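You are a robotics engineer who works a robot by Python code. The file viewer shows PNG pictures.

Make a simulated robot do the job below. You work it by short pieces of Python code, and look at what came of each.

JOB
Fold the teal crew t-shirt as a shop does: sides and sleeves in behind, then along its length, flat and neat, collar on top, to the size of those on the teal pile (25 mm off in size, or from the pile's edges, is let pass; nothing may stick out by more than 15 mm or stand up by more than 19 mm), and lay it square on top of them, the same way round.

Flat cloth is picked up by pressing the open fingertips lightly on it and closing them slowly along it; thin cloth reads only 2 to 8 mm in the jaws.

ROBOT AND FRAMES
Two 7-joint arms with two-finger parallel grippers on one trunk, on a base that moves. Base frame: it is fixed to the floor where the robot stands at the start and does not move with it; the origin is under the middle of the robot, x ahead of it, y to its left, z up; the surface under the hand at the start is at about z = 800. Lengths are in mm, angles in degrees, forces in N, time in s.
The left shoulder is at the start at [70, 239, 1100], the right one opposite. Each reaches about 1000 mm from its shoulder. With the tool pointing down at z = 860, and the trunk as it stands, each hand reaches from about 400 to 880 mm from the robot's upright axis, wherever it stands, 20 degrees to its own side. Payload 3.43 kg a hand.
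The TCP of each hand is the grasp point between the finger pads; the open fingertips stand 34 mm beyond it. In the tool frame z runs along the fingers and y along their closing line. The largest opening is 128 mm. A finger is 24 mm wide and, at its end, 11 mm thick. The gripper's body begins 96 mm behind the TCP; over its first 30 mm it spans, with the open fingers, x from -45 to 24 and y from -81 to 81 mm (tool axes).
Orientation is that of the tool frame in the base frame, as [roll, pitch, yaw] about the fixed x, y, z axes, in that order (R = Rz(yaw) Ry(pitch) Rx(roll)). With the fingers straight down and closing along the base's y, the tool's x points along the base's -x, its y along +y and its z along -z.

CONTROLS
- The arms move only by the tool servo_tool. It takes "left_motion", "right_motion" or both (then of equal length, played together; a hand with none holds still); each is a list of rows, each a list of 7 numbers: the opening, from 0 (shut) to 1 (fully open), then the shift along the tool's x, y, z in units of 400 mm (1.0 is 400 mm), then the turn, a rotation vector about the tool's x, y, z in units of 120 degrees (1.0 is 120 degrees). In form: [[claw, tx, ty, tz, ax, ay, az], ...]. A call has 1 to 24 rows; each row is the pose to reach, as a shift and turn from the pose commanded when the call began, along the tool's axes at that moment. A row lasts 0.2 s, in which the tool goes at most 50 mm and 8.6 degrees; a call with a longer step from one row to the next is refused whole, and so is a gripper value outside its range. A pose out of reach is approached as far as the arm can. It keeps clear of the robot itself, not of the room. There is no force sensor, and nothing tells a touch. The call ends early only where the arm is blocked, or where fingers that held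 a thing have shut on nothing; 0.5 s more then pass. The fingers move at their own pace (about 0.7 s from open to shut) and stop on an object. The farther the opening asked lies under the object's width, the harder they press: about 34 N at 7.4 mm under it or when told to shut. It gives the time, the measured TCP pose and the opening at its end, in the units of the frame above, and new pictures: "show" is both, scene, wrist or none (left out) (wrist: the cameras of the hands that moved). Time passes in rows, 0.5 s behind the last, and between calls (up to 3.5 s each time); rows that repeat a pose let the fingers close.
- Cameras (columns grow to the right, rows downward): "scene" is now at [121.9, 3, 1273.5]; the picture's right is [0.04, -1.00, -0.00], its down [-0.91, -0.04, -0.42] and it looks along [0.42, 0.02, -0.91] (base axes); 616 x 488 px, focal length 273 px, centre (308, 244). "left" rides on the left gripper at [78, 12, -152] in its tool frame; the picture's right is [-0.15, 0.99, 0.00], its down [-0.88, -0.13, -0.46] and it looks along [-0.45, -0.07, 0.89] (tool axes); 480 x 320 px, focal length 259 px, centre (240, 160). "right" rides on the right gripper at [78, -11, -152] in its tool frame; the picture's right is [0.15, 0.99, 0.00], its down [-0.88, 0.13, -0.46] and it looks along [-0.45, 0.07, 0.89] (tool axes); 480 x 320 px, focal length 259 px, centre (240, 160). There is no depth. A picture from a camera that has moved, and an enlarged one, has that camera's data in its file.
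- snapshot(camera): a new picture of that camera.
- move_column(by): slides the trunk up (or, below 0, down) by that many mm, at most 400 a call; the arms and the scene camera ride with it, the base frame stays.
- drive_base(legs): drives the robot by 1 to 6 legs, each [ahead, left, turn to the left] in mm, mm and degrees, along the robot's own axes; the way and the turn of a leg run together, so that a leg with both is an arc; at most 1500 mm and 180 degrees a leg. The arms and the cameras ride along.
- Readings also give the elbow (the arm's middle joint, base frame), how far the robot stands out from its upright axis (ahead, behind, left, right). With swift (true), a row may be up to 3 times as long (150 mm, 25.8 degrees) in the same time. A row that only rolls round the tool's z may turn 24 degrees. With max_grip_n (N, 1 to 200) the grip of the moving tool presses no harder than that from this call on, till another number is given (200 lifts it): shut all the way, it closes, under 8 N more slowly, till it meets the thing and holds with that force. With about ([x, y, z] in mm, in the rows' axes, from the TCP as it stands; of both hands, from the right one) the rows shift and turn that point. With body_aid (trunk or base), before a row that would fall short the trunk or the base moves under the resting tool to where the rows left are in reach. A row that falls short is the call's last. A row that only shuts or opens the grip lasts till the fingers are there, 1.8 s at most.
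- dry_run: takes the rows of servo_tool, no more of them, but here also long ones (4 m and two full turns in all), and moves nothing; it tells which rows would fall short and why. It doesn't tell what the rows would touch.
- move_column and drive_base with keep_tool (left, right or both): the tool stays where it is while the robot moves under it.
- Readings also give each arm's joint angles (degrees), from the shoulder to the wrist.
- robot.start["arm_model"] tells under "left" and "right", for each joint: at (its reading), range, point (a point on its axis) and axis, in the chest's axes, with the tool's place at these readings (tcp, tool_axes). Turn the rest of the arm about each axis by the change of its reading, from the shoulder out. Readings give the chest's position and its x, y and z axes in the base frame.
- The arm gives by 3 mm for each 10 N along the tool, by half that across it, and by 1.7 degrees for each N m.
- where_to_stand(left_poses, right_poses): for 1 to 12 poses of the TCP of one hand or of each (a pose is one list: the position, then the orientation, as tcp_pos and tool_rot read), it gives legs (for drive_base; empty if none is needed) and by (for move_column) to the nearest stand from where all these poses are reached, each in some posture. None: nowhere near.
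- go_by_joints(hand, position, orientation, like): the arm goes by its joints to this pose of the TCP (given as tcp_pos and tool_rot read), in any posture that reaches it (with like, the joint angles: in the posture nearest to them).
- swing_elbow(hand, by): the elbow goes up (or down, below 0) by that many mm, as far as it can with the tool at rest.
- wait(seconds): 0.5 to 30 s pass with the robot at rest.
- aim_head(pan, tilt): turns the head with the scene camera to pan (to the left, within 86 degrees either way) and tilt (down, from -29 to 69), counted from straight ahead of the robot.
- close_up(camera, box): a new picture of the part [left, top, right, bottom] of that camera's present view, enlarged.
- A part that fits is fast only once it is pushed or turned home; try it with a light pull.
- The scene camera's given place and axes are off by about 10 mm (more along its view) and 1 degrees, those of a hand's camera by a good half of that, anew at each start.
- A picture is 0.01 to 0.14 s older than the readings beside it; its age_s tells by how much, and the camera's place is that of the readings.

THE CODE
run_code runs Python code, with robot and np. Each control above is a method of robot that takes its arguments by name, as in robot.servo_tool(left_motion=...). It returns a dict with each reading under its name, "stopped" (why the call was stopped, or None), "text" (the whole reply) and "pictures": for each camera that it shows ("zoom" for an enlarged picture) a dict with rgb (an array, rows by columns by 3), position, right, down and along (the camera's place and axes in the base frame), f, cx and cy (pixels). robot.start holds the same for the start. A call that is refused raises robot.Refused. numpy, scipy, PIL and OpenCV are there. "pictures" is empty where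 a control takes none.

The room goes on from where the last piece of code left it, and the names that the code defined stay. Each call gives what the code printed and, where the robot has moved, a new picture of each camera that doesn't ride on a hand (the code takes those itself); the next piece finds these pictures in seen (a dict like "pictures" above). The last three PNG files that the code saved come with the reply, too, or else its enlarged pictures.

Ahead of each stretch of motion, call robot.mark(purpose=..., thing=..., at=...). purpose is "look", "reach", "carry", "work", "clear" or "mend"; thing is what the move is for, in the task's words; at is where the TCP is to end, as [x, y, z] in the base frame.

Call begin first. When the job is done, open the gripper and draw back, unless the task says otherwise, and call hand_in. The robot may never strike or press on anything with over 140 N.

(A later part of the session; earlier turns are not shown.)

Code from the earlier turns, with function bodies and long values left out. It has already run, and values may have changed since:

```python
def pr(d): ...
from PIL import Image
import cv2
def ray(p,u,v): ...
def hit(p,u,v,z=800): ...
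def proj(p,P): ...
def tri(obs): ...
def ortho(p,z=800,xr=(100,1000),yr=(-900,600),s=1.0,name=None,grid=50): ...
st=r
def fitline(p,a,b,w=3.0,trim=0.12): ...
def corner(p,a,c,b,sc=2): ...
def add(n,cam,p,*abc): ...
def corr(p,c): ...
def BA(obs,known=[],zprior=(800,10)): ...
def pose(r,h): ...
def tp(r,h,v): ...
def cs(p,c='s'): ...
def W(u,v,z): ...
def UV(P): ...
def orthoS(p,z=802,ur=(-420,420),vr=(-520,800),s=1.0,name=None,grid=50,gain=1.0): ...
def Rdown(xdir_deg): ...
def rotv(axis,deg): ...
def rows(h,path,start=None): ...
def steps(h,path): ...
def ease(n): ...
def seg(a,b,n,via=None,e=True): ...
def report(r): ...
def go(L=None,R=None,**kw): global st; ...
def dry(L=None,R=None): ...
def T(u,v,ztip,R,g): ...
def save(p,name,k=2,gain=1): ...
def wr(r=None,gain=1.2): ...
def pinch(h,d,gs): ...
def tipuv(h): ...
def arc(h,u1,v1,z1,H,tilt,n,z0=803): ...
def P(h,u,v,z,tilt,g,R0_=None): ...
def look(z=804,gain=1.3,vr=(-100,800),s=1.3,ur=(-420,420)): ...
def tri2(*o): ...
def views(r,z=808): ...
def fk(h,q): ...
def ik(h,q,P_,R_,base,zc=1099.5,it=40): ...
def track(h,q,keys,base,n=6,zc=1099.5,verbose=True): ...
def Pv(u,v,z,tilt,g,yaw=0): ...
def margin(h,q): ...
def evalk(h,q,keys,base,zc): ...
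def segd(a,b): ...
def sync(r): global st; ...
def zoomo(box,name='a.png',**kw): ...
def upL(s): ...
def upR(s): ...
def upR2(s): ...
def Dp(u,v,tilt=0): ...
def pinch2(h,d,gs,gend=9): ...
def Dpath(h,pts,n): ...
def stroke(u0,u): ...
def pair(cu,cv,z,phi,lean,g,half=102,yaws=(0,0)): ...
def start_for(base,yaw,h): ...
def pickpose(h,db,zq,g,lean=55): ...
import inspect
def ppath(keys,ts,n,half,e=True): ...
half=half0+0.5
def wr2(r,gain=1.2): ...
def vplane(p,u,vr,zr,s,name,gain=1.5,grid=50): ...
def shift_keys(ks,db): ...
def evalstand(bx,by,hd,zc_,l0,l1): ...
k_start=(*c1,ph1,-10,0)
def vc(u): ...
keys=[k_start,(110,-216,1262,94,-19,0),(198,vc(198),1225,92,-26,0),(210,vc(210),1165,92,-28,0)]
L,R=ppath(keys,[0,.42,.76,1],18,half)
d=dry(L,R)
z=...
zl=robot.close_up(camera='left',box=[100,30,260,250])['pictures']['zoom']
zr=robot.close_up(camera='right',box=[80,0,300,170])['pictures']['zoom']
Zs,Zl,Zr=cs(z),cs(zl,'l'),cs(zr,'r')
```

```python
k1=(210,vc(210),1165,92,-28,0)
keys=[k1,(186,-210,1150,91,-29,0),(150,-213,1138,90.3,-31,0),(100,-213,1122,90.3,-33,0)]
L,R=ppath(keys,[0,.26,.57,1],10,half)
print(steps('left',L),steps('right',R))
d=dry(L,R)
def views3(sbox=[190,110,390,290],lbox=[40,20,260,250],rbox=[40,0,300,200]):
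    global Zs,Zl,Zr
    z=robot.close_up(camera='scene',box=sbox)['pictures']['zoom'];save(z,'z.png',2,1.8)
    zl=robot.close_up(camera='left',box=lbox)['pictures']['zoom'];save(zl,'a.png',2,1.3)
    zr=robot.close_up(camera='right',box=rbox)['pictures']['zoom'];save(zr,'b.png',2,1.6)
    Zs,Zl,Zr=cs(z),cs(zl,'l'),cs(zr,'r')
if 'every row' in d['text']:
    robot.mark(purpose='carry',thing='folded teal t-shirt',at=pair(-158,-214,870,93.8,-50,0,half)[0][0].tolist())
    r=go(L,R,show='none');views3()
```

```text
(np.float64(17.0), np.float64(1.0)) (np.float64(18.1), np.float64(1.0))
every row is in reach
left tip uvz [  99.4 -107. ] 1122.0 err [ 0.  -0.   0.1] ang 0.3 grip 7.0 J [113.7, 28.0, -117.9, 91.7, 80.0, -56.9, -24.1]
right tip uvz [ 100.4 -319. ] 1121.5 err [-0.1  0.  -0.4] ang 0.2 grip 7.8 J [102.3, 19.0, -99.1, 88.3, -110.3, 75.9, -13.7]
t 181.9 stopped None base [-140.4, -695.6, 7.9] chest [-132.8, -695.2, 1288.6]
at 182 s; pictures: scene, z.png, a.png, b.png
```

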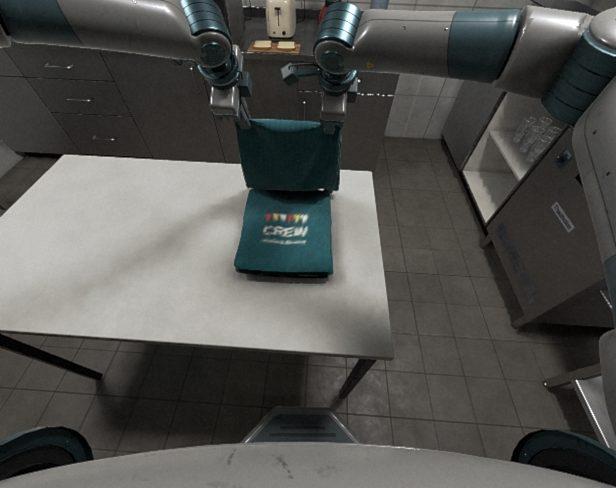

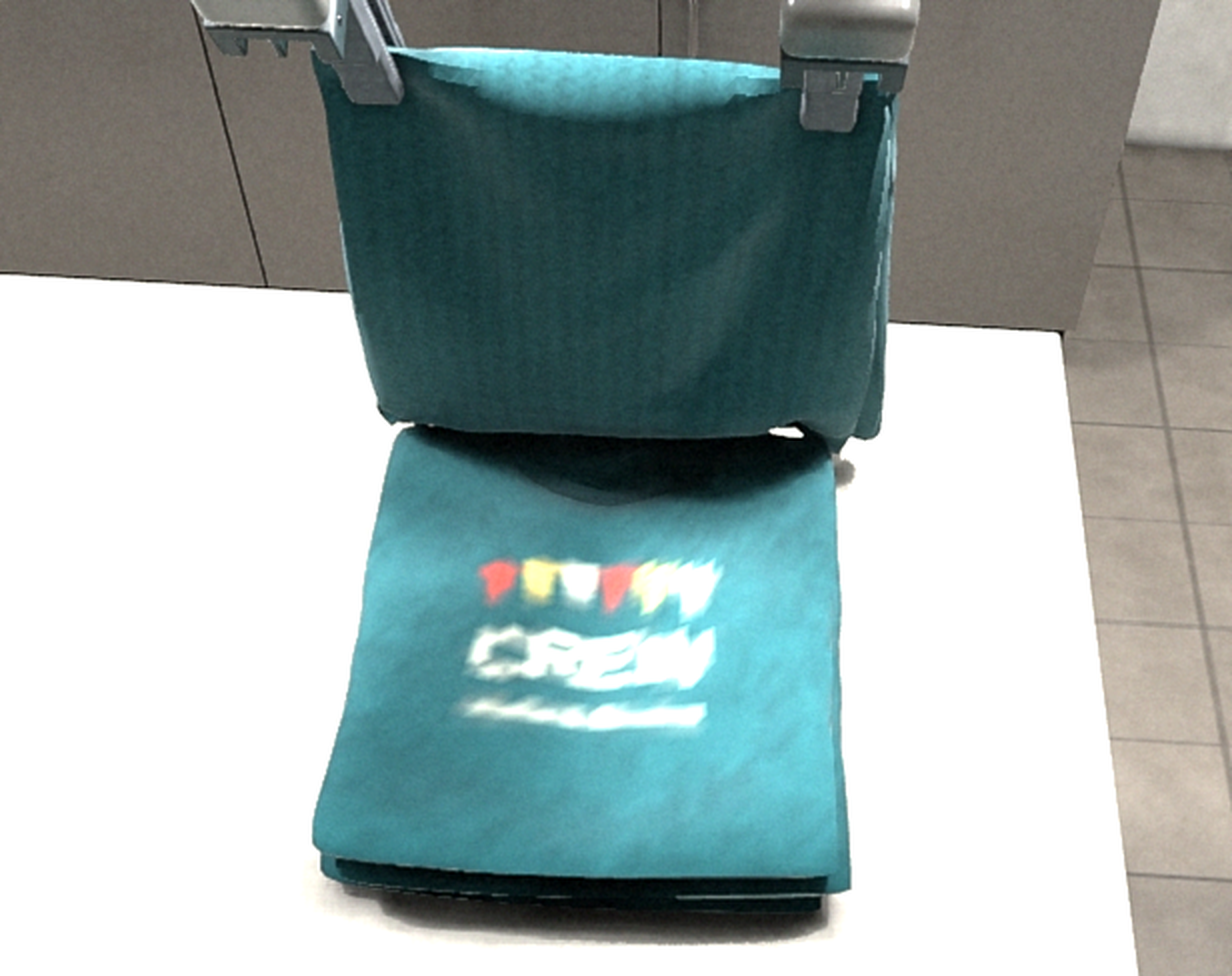

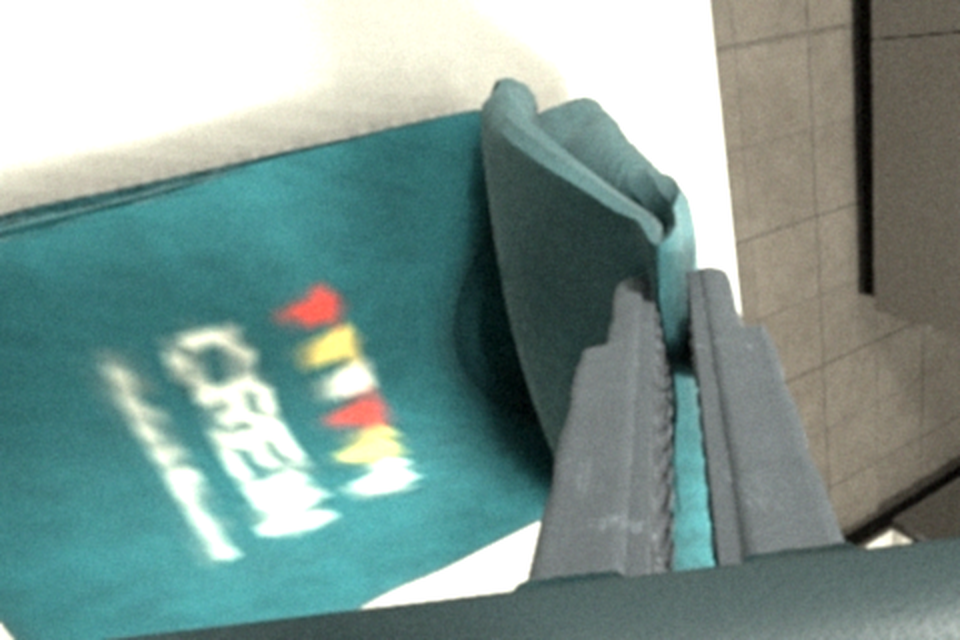

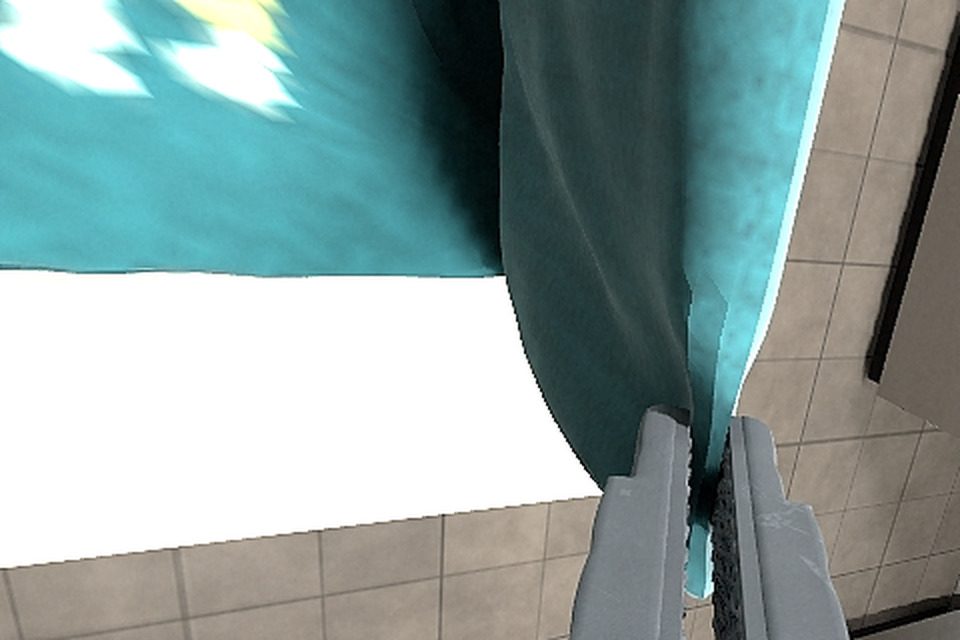

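```python
print('hem L',tri2((Zs,380,412),(Zl,500,80)))
for zz in (840,855,870):
    print(zz,'shoulder L',UV(hit(Zl,590/2,100/2,zz)).round(),'shoulder R',UV(hit(Zs,880/2,432/2,zz)).round(),'hem L',UV(hit(Zl,505/2,79/2,zz)).round(),UV(hit(Zs,377/2,408/2,zz)).round(),'hem R',UV(hit(Zs,842/2,445/2,zz)).round(),UV(hit(Zs,866/2,400/2,zz+50)).round())
z=robot.close_up(camera='scene',box=[235,160,350,215])['pictures']['zoom'];save(z,'z.png',2,2.4)
```

```text
hem L (array([163.6, -52.4]), np.float64(858.6), [array([-0.2,  0.1]), array([0.2, 0.2])])
840 shoulder L [226. -73.] shoulder R [ 193. -373.] hem L [174. -53.] [188. -43.] hem R [ 179. -348.] [ 165. -359.]
855 shoulder L [219. -72.] shoulder R [ 176. -371.] hem L [168. -52.] [171. -49.] hem R [ 162. -347.] [ 147. -358.]
870 shoulder L [211. -71.] shoulder R [ 159. -370.] hem L [162. -52.] [154. -54.] hem R [ 145. -346.] [ 129. -356.]
at 182 s; pictures: z.png
```

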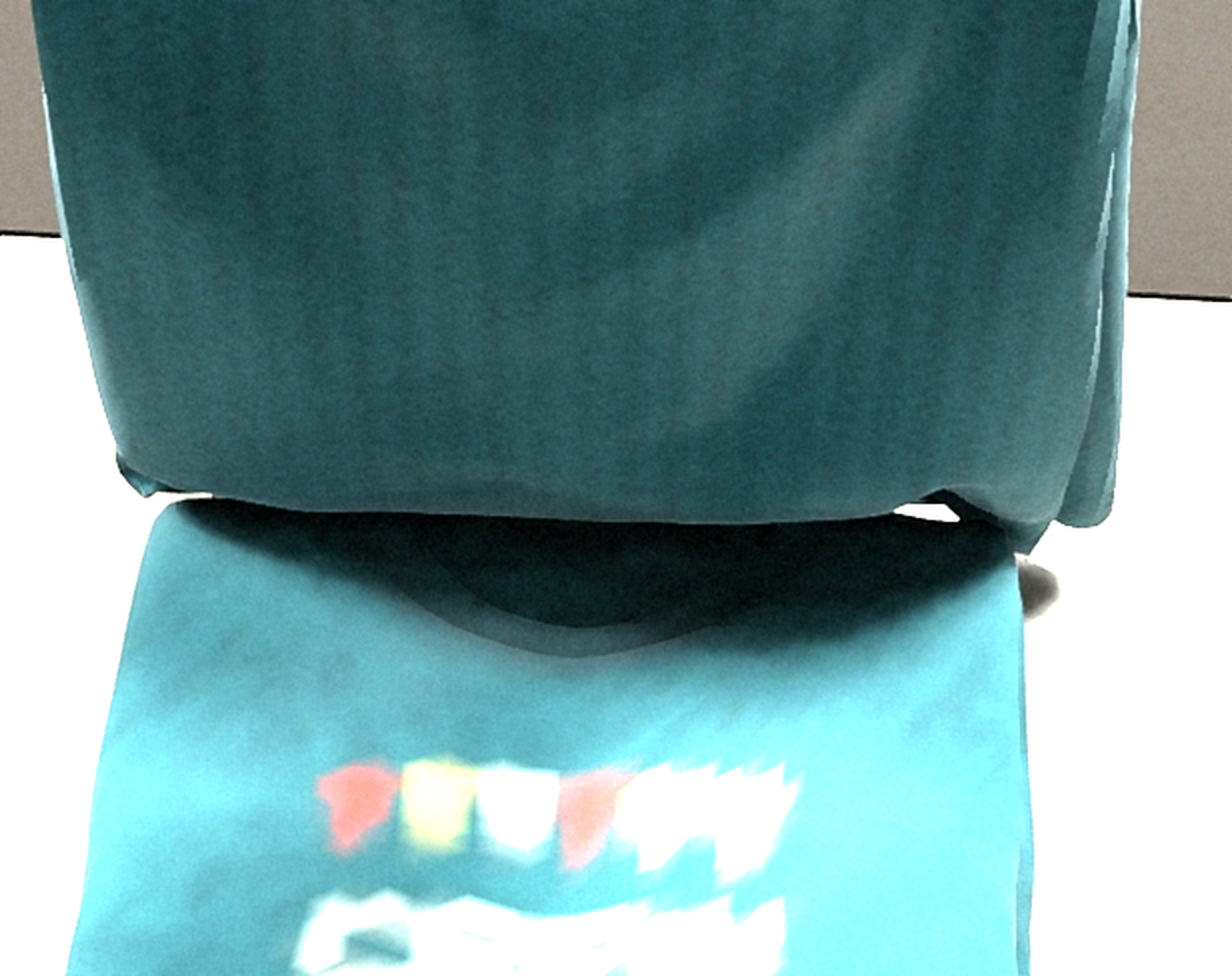

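```python
k2=keys[-1]
keys=[k2,(45,-213,1100,90.3,-36,0),(-10,-213,1065,90.3,-39,0)]
L,R=ppath(keys,[0,.48,1],9,half)
print(steps('left',L),steps('right',R))
d=dry(L,R)
if 'every row' in d['text']:
    r=go(L,R,show='none');views3(lbox=[120,20,360,250],rbox=[100,0,360,200])
```

```text
(np.float64(19.2), np.float64(0.9)) (np.float64(19.2), np.float64(0.9))
every row is in reach
left tip uvz [ -10.3 -106.6] 1065.4 err [0.3 0.4 0.5] ang 0.2 grip 7.0 J [112.7, 35.2, -121.9, 119.5, 54.3, -61.6, 4.6]
right tip uvz [  -9.8 -319.2] 1064.9 err [-0.2 -0.3 -0. ] ang 0.4 grip 7.8 J [100.2, 22.0, -104.3, 114.5, -124.9, 82.0, 11.3]
t 184.6 stopped None base [-140.4, -695.6, 7.9] chest [-133.6, -695.1, 1288.9]
at 186 s; pictures: scene, z.png, a.png, b.png
```

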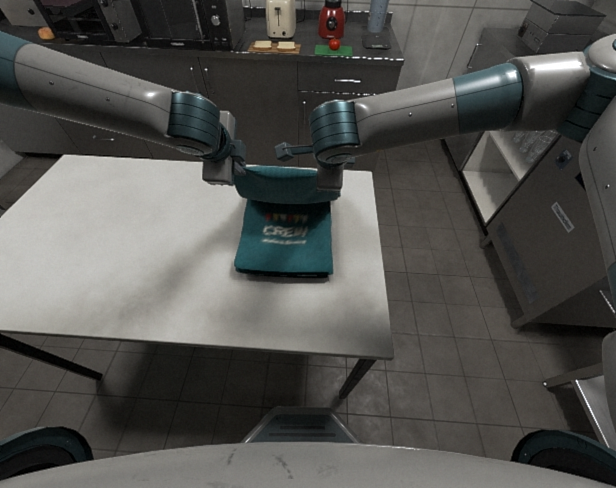

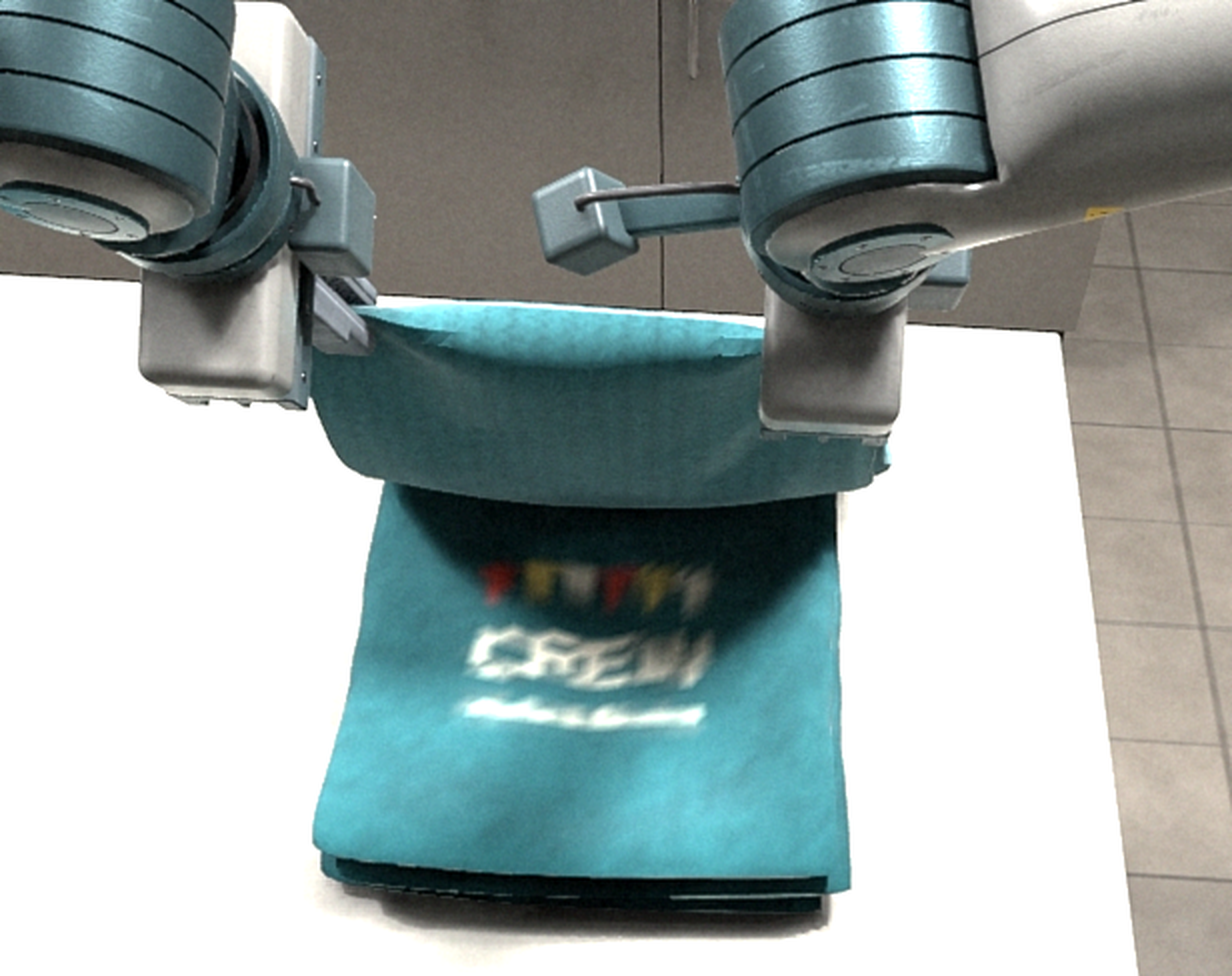

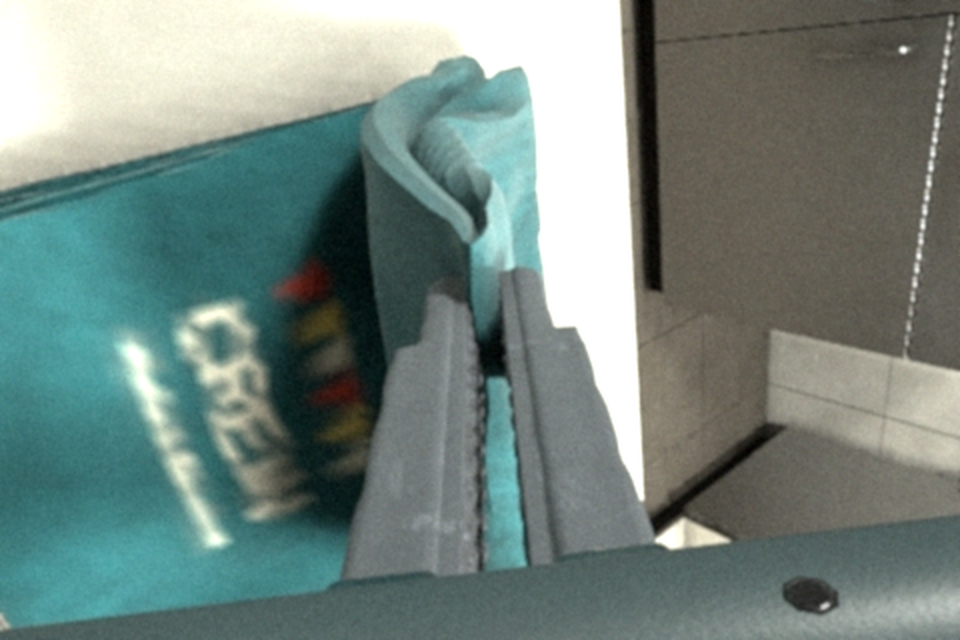

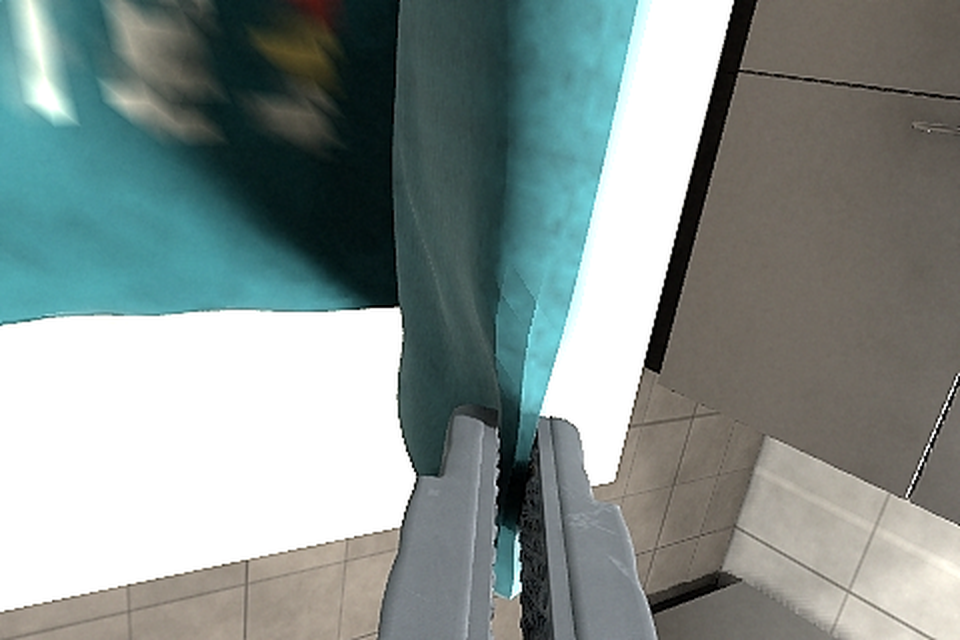

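```python
for zz in (855,865,880):
    print(zz,'shoulder L',UV(hit(Zl,522/2,69/2,zz)).round(),'hem L',UV(hit(Zl,470/2,58/2,zz)).round(),UV(hit(Zl,440/2,63/2,zz)).round(),'pile edge',UV(hit(Zl,365/2,103/2,zz)).round(),'R',UV(hit(Zs,890/2,462/2,zz)).round(),UV(hit(Zs,872/2,482/2,zz)).round())
zl=robot.close_up(camera='left',box=[190,30,290,120])['pictures']['zoom'];save(zl,'a.png',2,1.3)
```

```text
855 shoulder L [199. -66.] hem L [161. -54.] [139. -54.] pile edge [ 87. -66.] R [ 149. -378.] [ 130. -366.]
865 shoulder L [190. -65.] hem L [153. -54.] [132. -53.] pile edge [ 81. -65.] R [ 138. -376.] [ 119. -365.]
880 shoulder L [177. -64.] hem L [141. -53.] [121. -52.] pile edge [ 72. -64.] R [ 121. -375.] [ 103. -364.]
at 186 s; pictures: a.png
```

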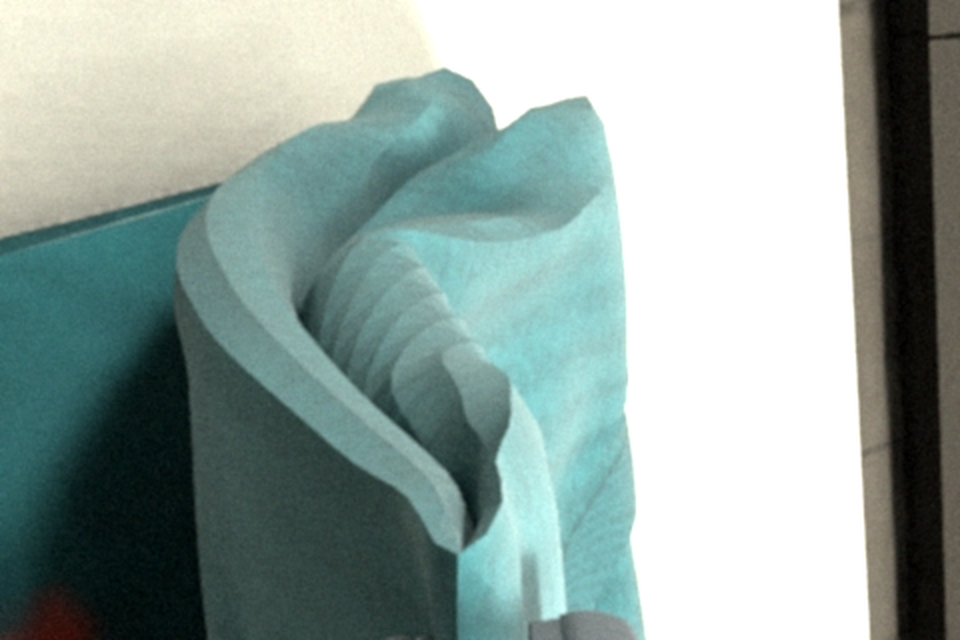

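```python
k3=keys[-1]
keys=[k3,(-58,-213,1036,90.3,-41,0),(-108,-213.5,955,90.5,-45,0),(-142,-214,890,91,-49,0)]
L,R=ppath(keys,[0,.26,.68,1],14,half)
print(steps('left',L),steps('right',R))
d=dry(L,R)
if 'every row' in d['text']:
    r=go(L,R,show='none');views3(lbox=[160,20,460,250],rbox=[160,0,460,200])
    orthoS(Zs,z=870,ur=(-230,260),vr=(-420,0),s=2,name='z.png',gain=1.6)
```

```text
(np.float64(23.7), np.float64(1.0)) (np.float64(23.6), np.float64(1.0))
every row is in reach
left tip uvz [-143.2 -108.1] 889.7 err [ 0.7  0.1 -0.3] ang 0.2 grip 7.0 J [79.7, 37.3, -125.1, 135.5, 5.8, -87.4, 25.6]
right tip uvz [-139.4 -320.3] 889.1 err [ 0.8 -0.2 -0.9] ang 0.1 grip 7.8 J [80.0, 13.3, -122.6, 127.7, -159.6, 100.9, 38.9]
t 189.9 stopped None base [-140.4, -695.6, 7.9] chest [-134.4, -695.0, 1289.3]
at 190 s; pictures: scene, a.png, b.png, z.png
```

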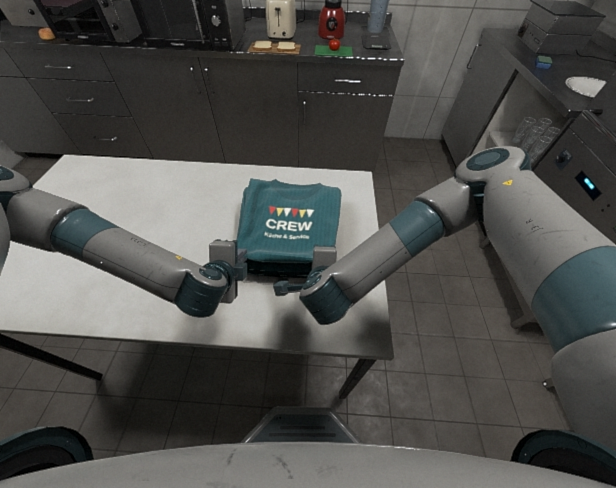

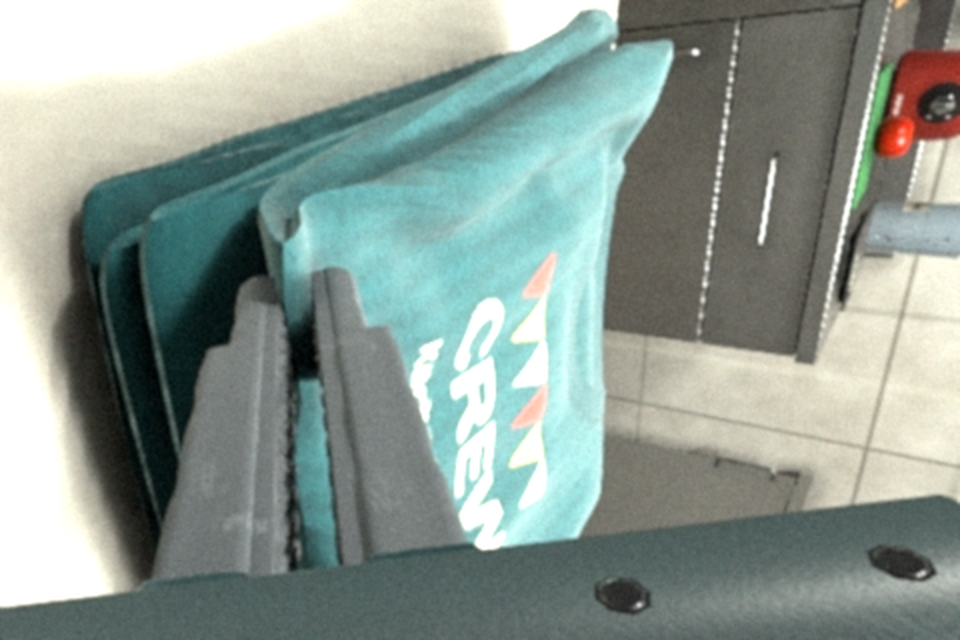

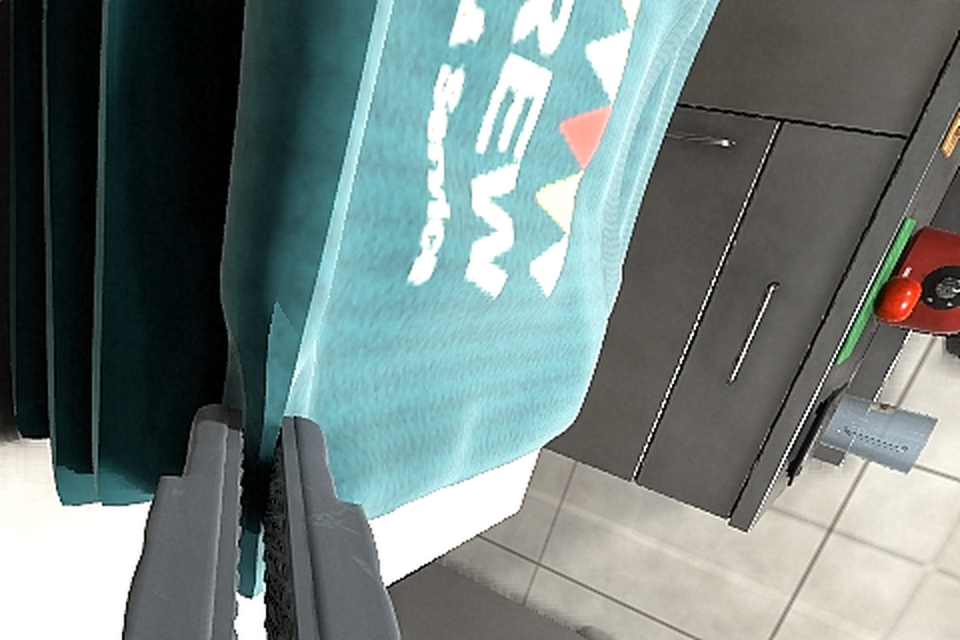

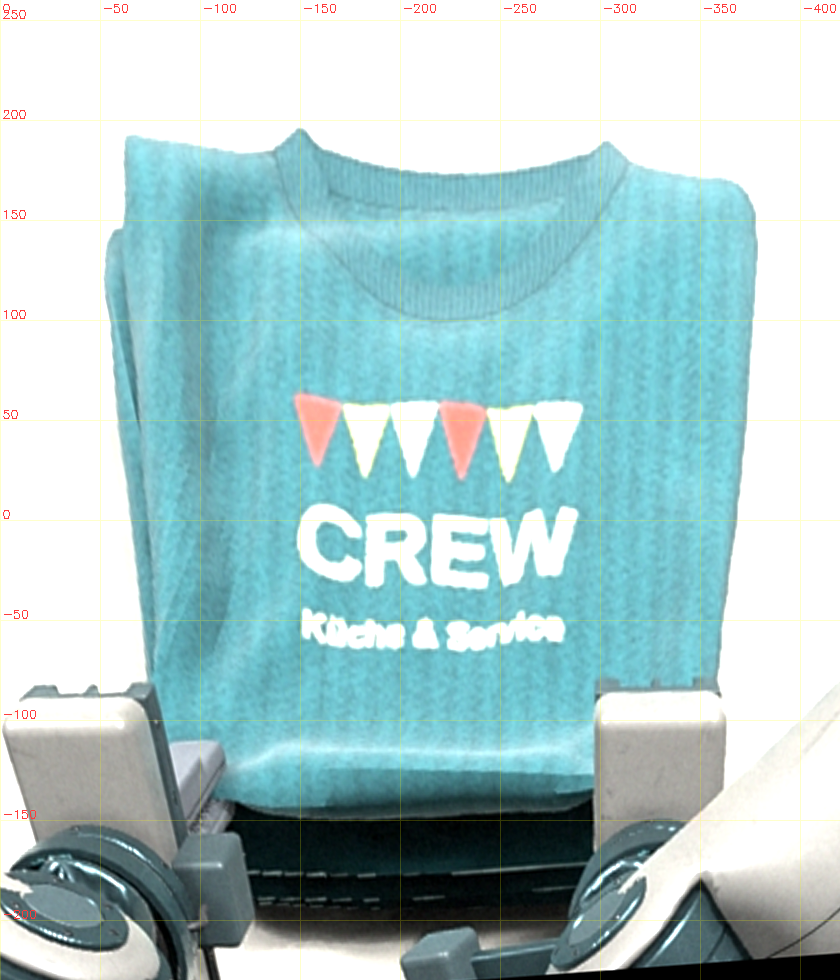

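```python
k4=keys[-1]
keys=[k4,(-152,-213,878,92.6,-50,0),(-160,-212,871,94,-50,0)]
L,R=ppath(keys,[0,.55,1],6,half)
print(steps('left',L),steps('right',R))
d=dry(L,R)
if 'every row' in d['text']:
    r=go(L,R,show='none');views3(sbox=[215,165,365,290],lbox=[160,20,460,250],rbox=[160,0,460,200])
    orthoS(Zs,z=870,ur=(-230,260),vr=(-420,0),s=2,name='z.png',gain=1.6)
import os,glob
print(sorted(glob.glob('*.png'),key=os.path.getmtime))
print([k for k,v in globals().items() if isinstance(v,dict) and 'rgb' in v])
```

```text
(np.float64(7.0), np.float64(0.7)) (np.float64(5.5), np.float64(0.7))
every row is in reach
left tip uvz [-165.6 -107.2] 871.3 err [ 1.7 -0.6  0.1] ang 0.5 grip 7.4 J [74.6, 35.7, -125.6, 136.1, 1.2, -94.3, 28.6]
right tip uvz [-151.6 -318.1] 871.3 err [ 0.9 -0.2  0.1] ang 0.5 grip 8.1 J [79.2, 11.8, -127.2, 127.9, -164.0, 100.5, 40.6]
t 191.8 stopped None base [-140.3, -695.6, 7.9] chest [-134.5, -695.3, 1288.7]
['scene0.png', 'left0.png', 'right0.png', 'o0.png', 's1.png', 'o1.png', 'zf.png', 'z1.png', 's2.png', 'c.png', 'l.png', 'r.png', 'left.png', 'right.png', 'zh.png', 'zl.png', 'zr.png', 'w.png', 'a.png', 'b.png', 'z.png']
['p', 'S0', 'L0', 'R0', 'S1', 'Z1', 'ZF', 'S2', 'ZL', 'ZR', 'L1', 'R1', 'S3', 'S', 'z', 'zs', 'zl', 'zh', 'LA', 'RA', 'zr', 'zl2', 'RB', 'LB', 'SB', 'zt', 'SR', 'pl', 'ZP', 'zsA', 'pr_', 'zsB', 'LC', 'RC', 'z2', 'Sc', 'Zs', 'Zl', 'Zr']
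at 192 s; pictures: scene, a.png, b.png, z.png
```

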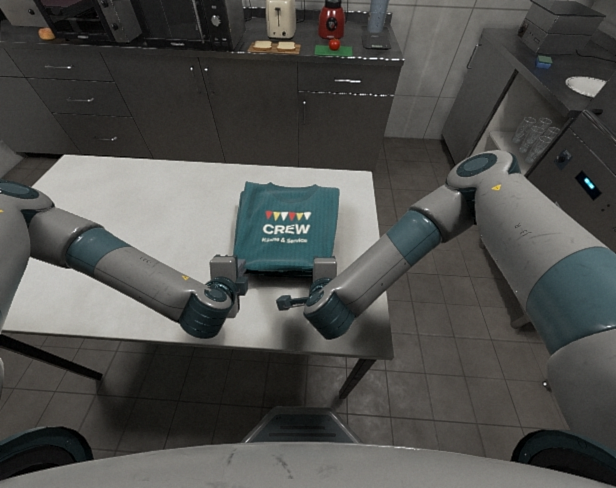

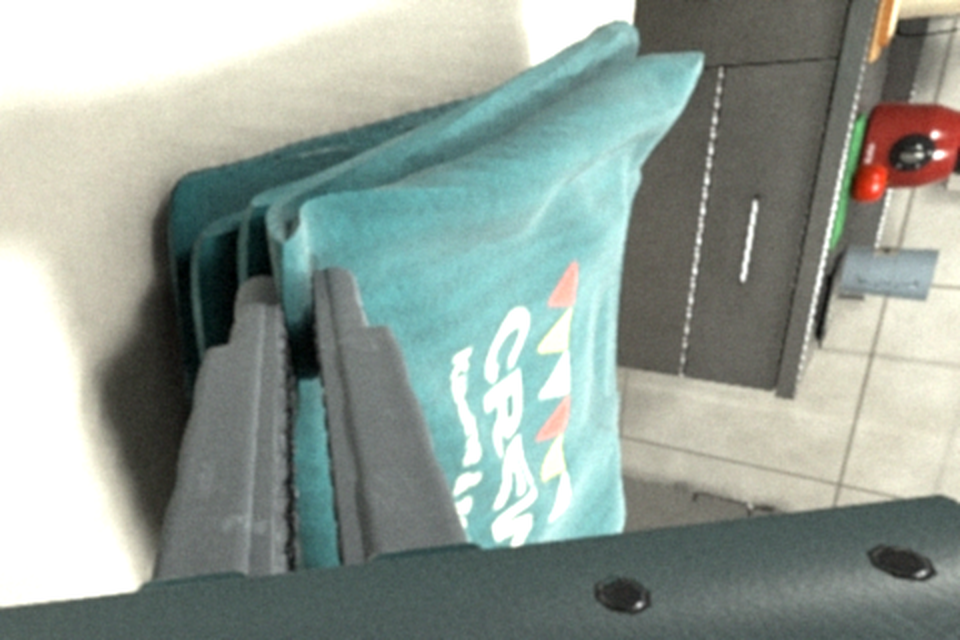

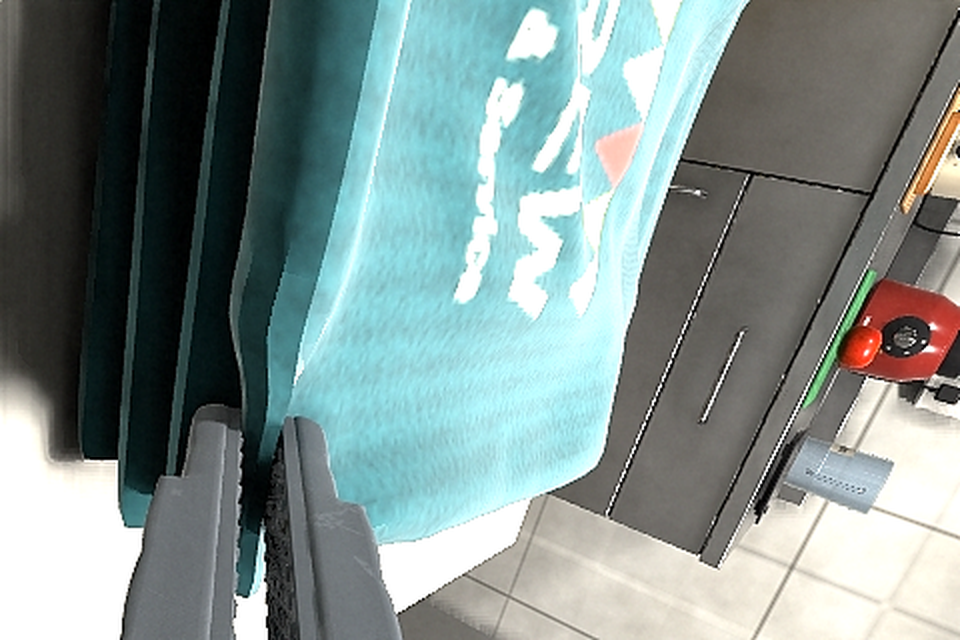

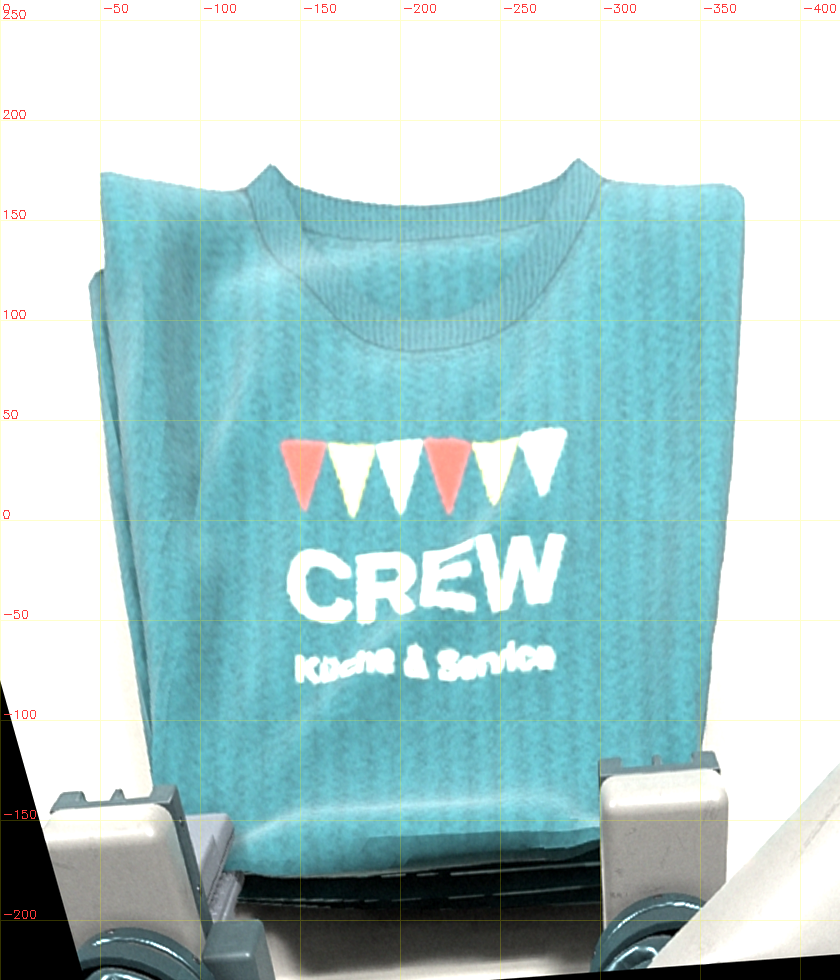

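```python
def o2px(p,col,row,z,ur=(-230,260),vr=(-420,0),s=2):
    X=W(ur[1]-row/s,vr[1]-col/s,z);return proj(p,X)*2
print('shoulder L',tri2((Zs,*o2px(Zs,102,172,870)),(Zl,703,53)))
print('hem L',tri2((Zs,*o2px(Zs,93,276,870)),(Zl,625,22)))
print('shoulder R',tri2((Zs,*o2px(Zs,742,192,870)),(Zr,603,458)))
print('flag L tip',tri2((Zs,*o2px(Zs,304,510,870)),(Zl,548,303)),'flag L corner',tri2((Zs,*o2px(Zs,281,440,870)),(Zl,575,262)))
print('flag R tip',tri2((Zs,*o2px(Zs,543,495,870)),(Zr,571,298)),'C',tri2((Zs,*o2px(Zs,297,657,870)),(Zl,453,352)),'e',tri2((Zs,*o2px(Zs,553,663,870)),(Zr,460,300)))
ims=[]
names=['S0','S1','S2','S3','zs','SB','SR','zsA','zsB','zt','ZP','zh']
for n in names:
    im=cv2.resize(np.clip(globals()[n]['rgb']*1.3,0,255).astype(np.uint8),(500,396),interpolation=cv2.INTER_AREA);cv2.putText(im,n,(5,20),0,0.7,(255,0,0),2);ims.append(im)
Image.fromarray(np.vstack([np.hstack(ims[i:i+4]) for i in (0,4,8)])).save('m.png')
```

```text
shoulder L (array([142.7, -62.3]), np.float64(896.3), [array([0.8, 0.5]), array([ 0.5, -0.7])])
hem L (array([132.4, -43.4]), np.float64(859.7), [array([1. , 0.6]), array([ 0.6, -1. ])])
shoulder R (array([ 150.6, -367.1]), np.float64(882.8), [array([-2.8, -1.2]), array([-1.6,  2. ])])
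flag L tip (array([  -2.4, -154.3]), np.float64(877.5), [array([0.6, 0.7]), array([ 0.6, -0.5])]) flag L corner (array([  31.5, -143.8]), np.float64(877.2), [array([1.5, 1.6]), array([ 1.4, -1.3])])
flag R tip (array([  -3.1, -274.4]), np.float64(886.4), [array([2.7, 0.8]), array([ 1.7, -2.9])]) C (array([ -72.7, -151.1]), np.float64(870.7), [array([2.5, 4.1]), array([ 3.7, -2.8])]) e (array([ -79.2, -277.7]), np.float64(879.6), [array([1.1, 0.4]), array([ 0.8, -1.3])])
at 192 s; pictures: m.png
```

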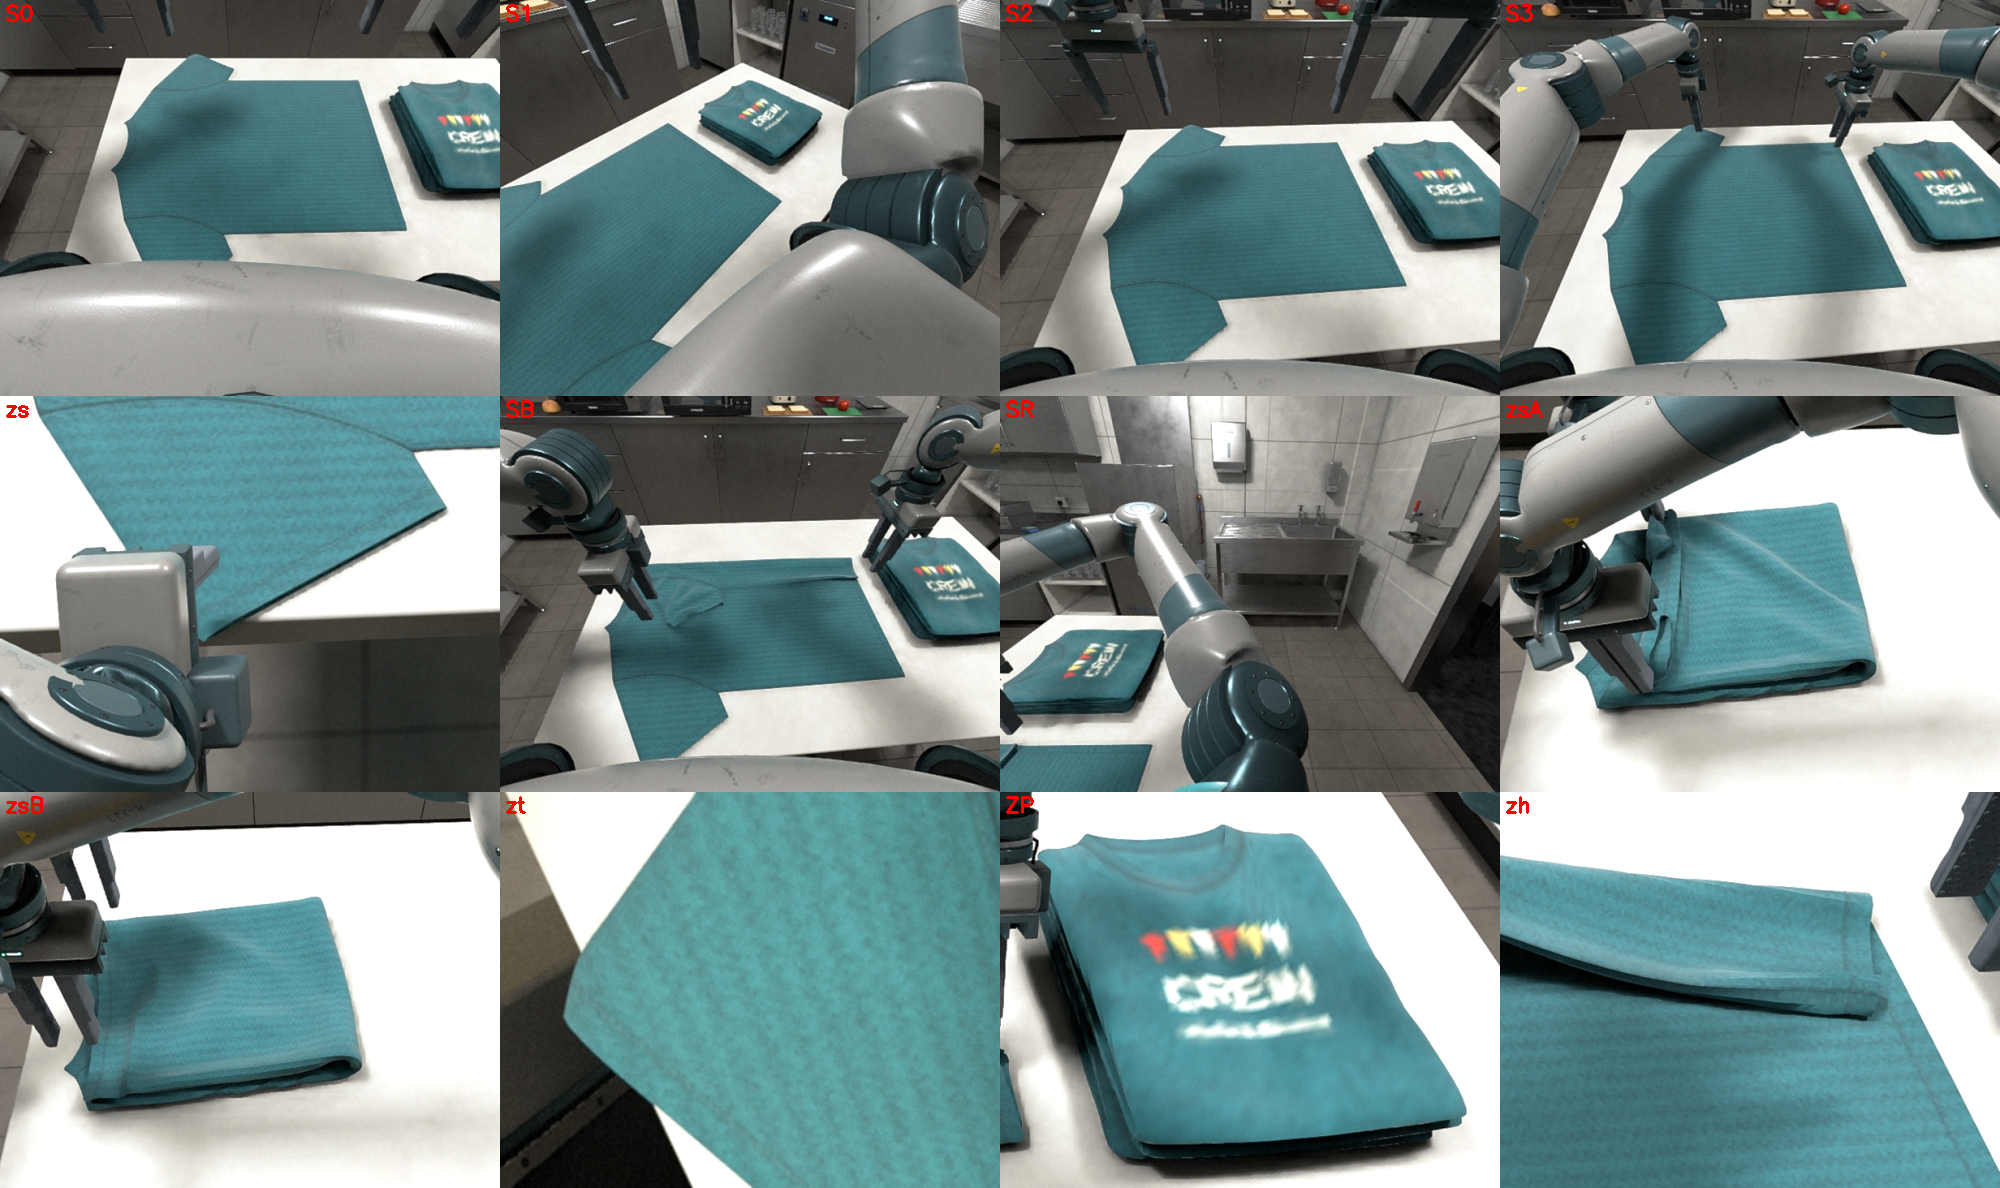

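```python
def baseUV(u,v,hd=4.33):
    p=W(u,v,0);return (p[0],p[1],hd)
q0={h:np.array(st[h+'_joint angles']) for h in ('left','right')}
def chain(qs,keys,base,zc_,hf=None,verbose=True):
    out={};PT=[]
    for i,h in enumerate(('left','right')):
        ks=[pair(*k,half=hf or half)[i] for k in keys]
        q,w,m,pts=evalk(h,qs[h].copy(),ks,base,zc_);out[h]=q;PT.append(pts)
        if verbose: print('  ',h,q.round(),w,m)
    if verbose: print('   dist',min(segd(a,b) for a,b in zip(*PT)))
    return out
print('lift');q1=chain(q0,[(-160,-212,871,94,-50,0),(-135,-225,1000,94,-35,0),(-150,-240,1150,93.6,-18,0),(-190,-250,1230,93.6,-8,0)],(-140.3,-695.6,7.9),1289)
for bu in (-800,-850,-890):
    print(bu,baseUV(bu,260))
    q2=chain(q1,[(bu+500,260,1230,90,-8,0),(-420,260,1090,90,0,0),(-330,260,1050,90,4,0),(-200,260,950,90,10,0),(-78,260,825,90,15,0),(-78,260,880,90,5,0)],baseUV(bu,260),1289)
    q3=chain(q2,[(-200,260,900,90,-20,0),(-390,260,850,90,-40,0),(-365,260,812,90,-50,0)],baseUV(bu,260),1289)
```

```text
lift
   left [120.  35. -94. 117. 111. -90.  -9.] 0.3 [ 50.  58.  22.   5.  53.  22. 143.]
   right [ 96.  23. -62. 114. -80. 115.   3.] 0.2 [ 74.  36.  20.  12.   0.   0. 132.]
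   dist 212
-800 (np.float64(-294.3745344070769), np.float64(-137.0226004736897), 4.33)
   left [  85.   13. -108.   57.  100.  -76.  -48.] 0.2 [ 50.  21.  39.   6.  53.  26. 103.]
   right [  54.   -3.  -19.   57. -164.  114.  -71.] 0.2 [74. 16. 85.  6.  0.  0. 95.]
   dist 212
   left [  68.   15. -138.  134.    1. -110.   46.] 0.2 [ 76.  38.   9.   1. 104.   5. 125.]
   right [  77.    3. -147.  134. -164.  109.   65.] 18.5 [ 90.  26.   0.   1.   0.   0. 107.]
   dist 193
-850 (np.float64(-344.23182131034525), np.float64(-140.7976425456651), 4.33)
   left [  79.   -9. -104.    2.  103.  -85.  -79.] 35.3 [50. 14. 42.  0. 53. 26. 93.]
   right [  66.   -5.  -21.   32. -162.  101.  -74.] 35.0 [74. 15. 85.  7.  2.  0. 93.]
   dist 210
   left [ 23. -23. -90.   2. -52. -72.  45.] 385.5 [ 89.   0.  31.   0.  63.  33. 100.]
   right [  82.    5. -147.  129. -164.   99.   62.] 16.6 [ 86.  28.   0.   6.   0.   2. 110.]
   dist 155
-890 (np.float64(-384.11765083295995), np.float64(-143.81767620324536), 4.33)
   left [  80.   -5. -101.   10.  100.  -81.  -75.] 66.0 [50. 17. 42.  6. 53. 26. 95.]
   right [  75.   -8.  -20.   10. -161.   88.  -79.] 66.2 [74. 15. 85.  2.  2.  0. 92.]
   dist 212
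   left [  72.   22. -131.  125.    4.  -95.   38.] 0.1 [ 78.  45.  16.  11.  96.  20. 134.]
   right [  85.    7. -147.  125. -164.   92.   60.] 14.7 [ 82.  30.   0.  11.   0.   6. 112.]
   dist 199
at 192 s; pictures: none, as the robot has not moved
```

```python
k5=(-160,-212,871,94,-50,0)
keys=[k5,(-118,-214,985,94,-39,0),(-100,-218,1125,93.8,-26,0),(-108,-220,1232,93.6,-17,0)]
L,R=ppath(keys,[0,.33,.72,1],16,half)
print(steps('left',L),steps('right',R))
d=dry(L,R)
if 'every row' in d['text']:
    robot.mark(purpose='mend',thing='folded teal t-shirt, back to the table to narrow its side folds',at=L[-1][0].tolist())
    r=go(L,R,show='both');wr2(r)
print(baseUV(-800,260))
```

```text
(np.float64(32.0), np.float64(2.9)) (np.float64(32.0), np.float64(2.9))
every row is in reach
left tip uvz [-114.5 -114.3] 1231.1 err [ 0.1  0.  -0.9] ang 0.2 grip 7.0 J [120.8, 37.8, -97.3, 113.5, 100.1, -86.7, -15.0]
right tip uvz [-101.1 -325.5] 1231.8 err [ 0.2  0.2 -0.2] ang 0.2 grip 7.8 J [117.2, 23.8, -92.4, 107.4, -80.8, 88.7, -7.0]
t 195.8 stopped None base [-140.4, -695.6, 7.9] chest [-134.2, -695.2, 1288.5]
(np.float64(-294.3745344070769), np.float64(-137.0226004736897), 4.33)
at 196 s; pictures: scene, w.png
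```

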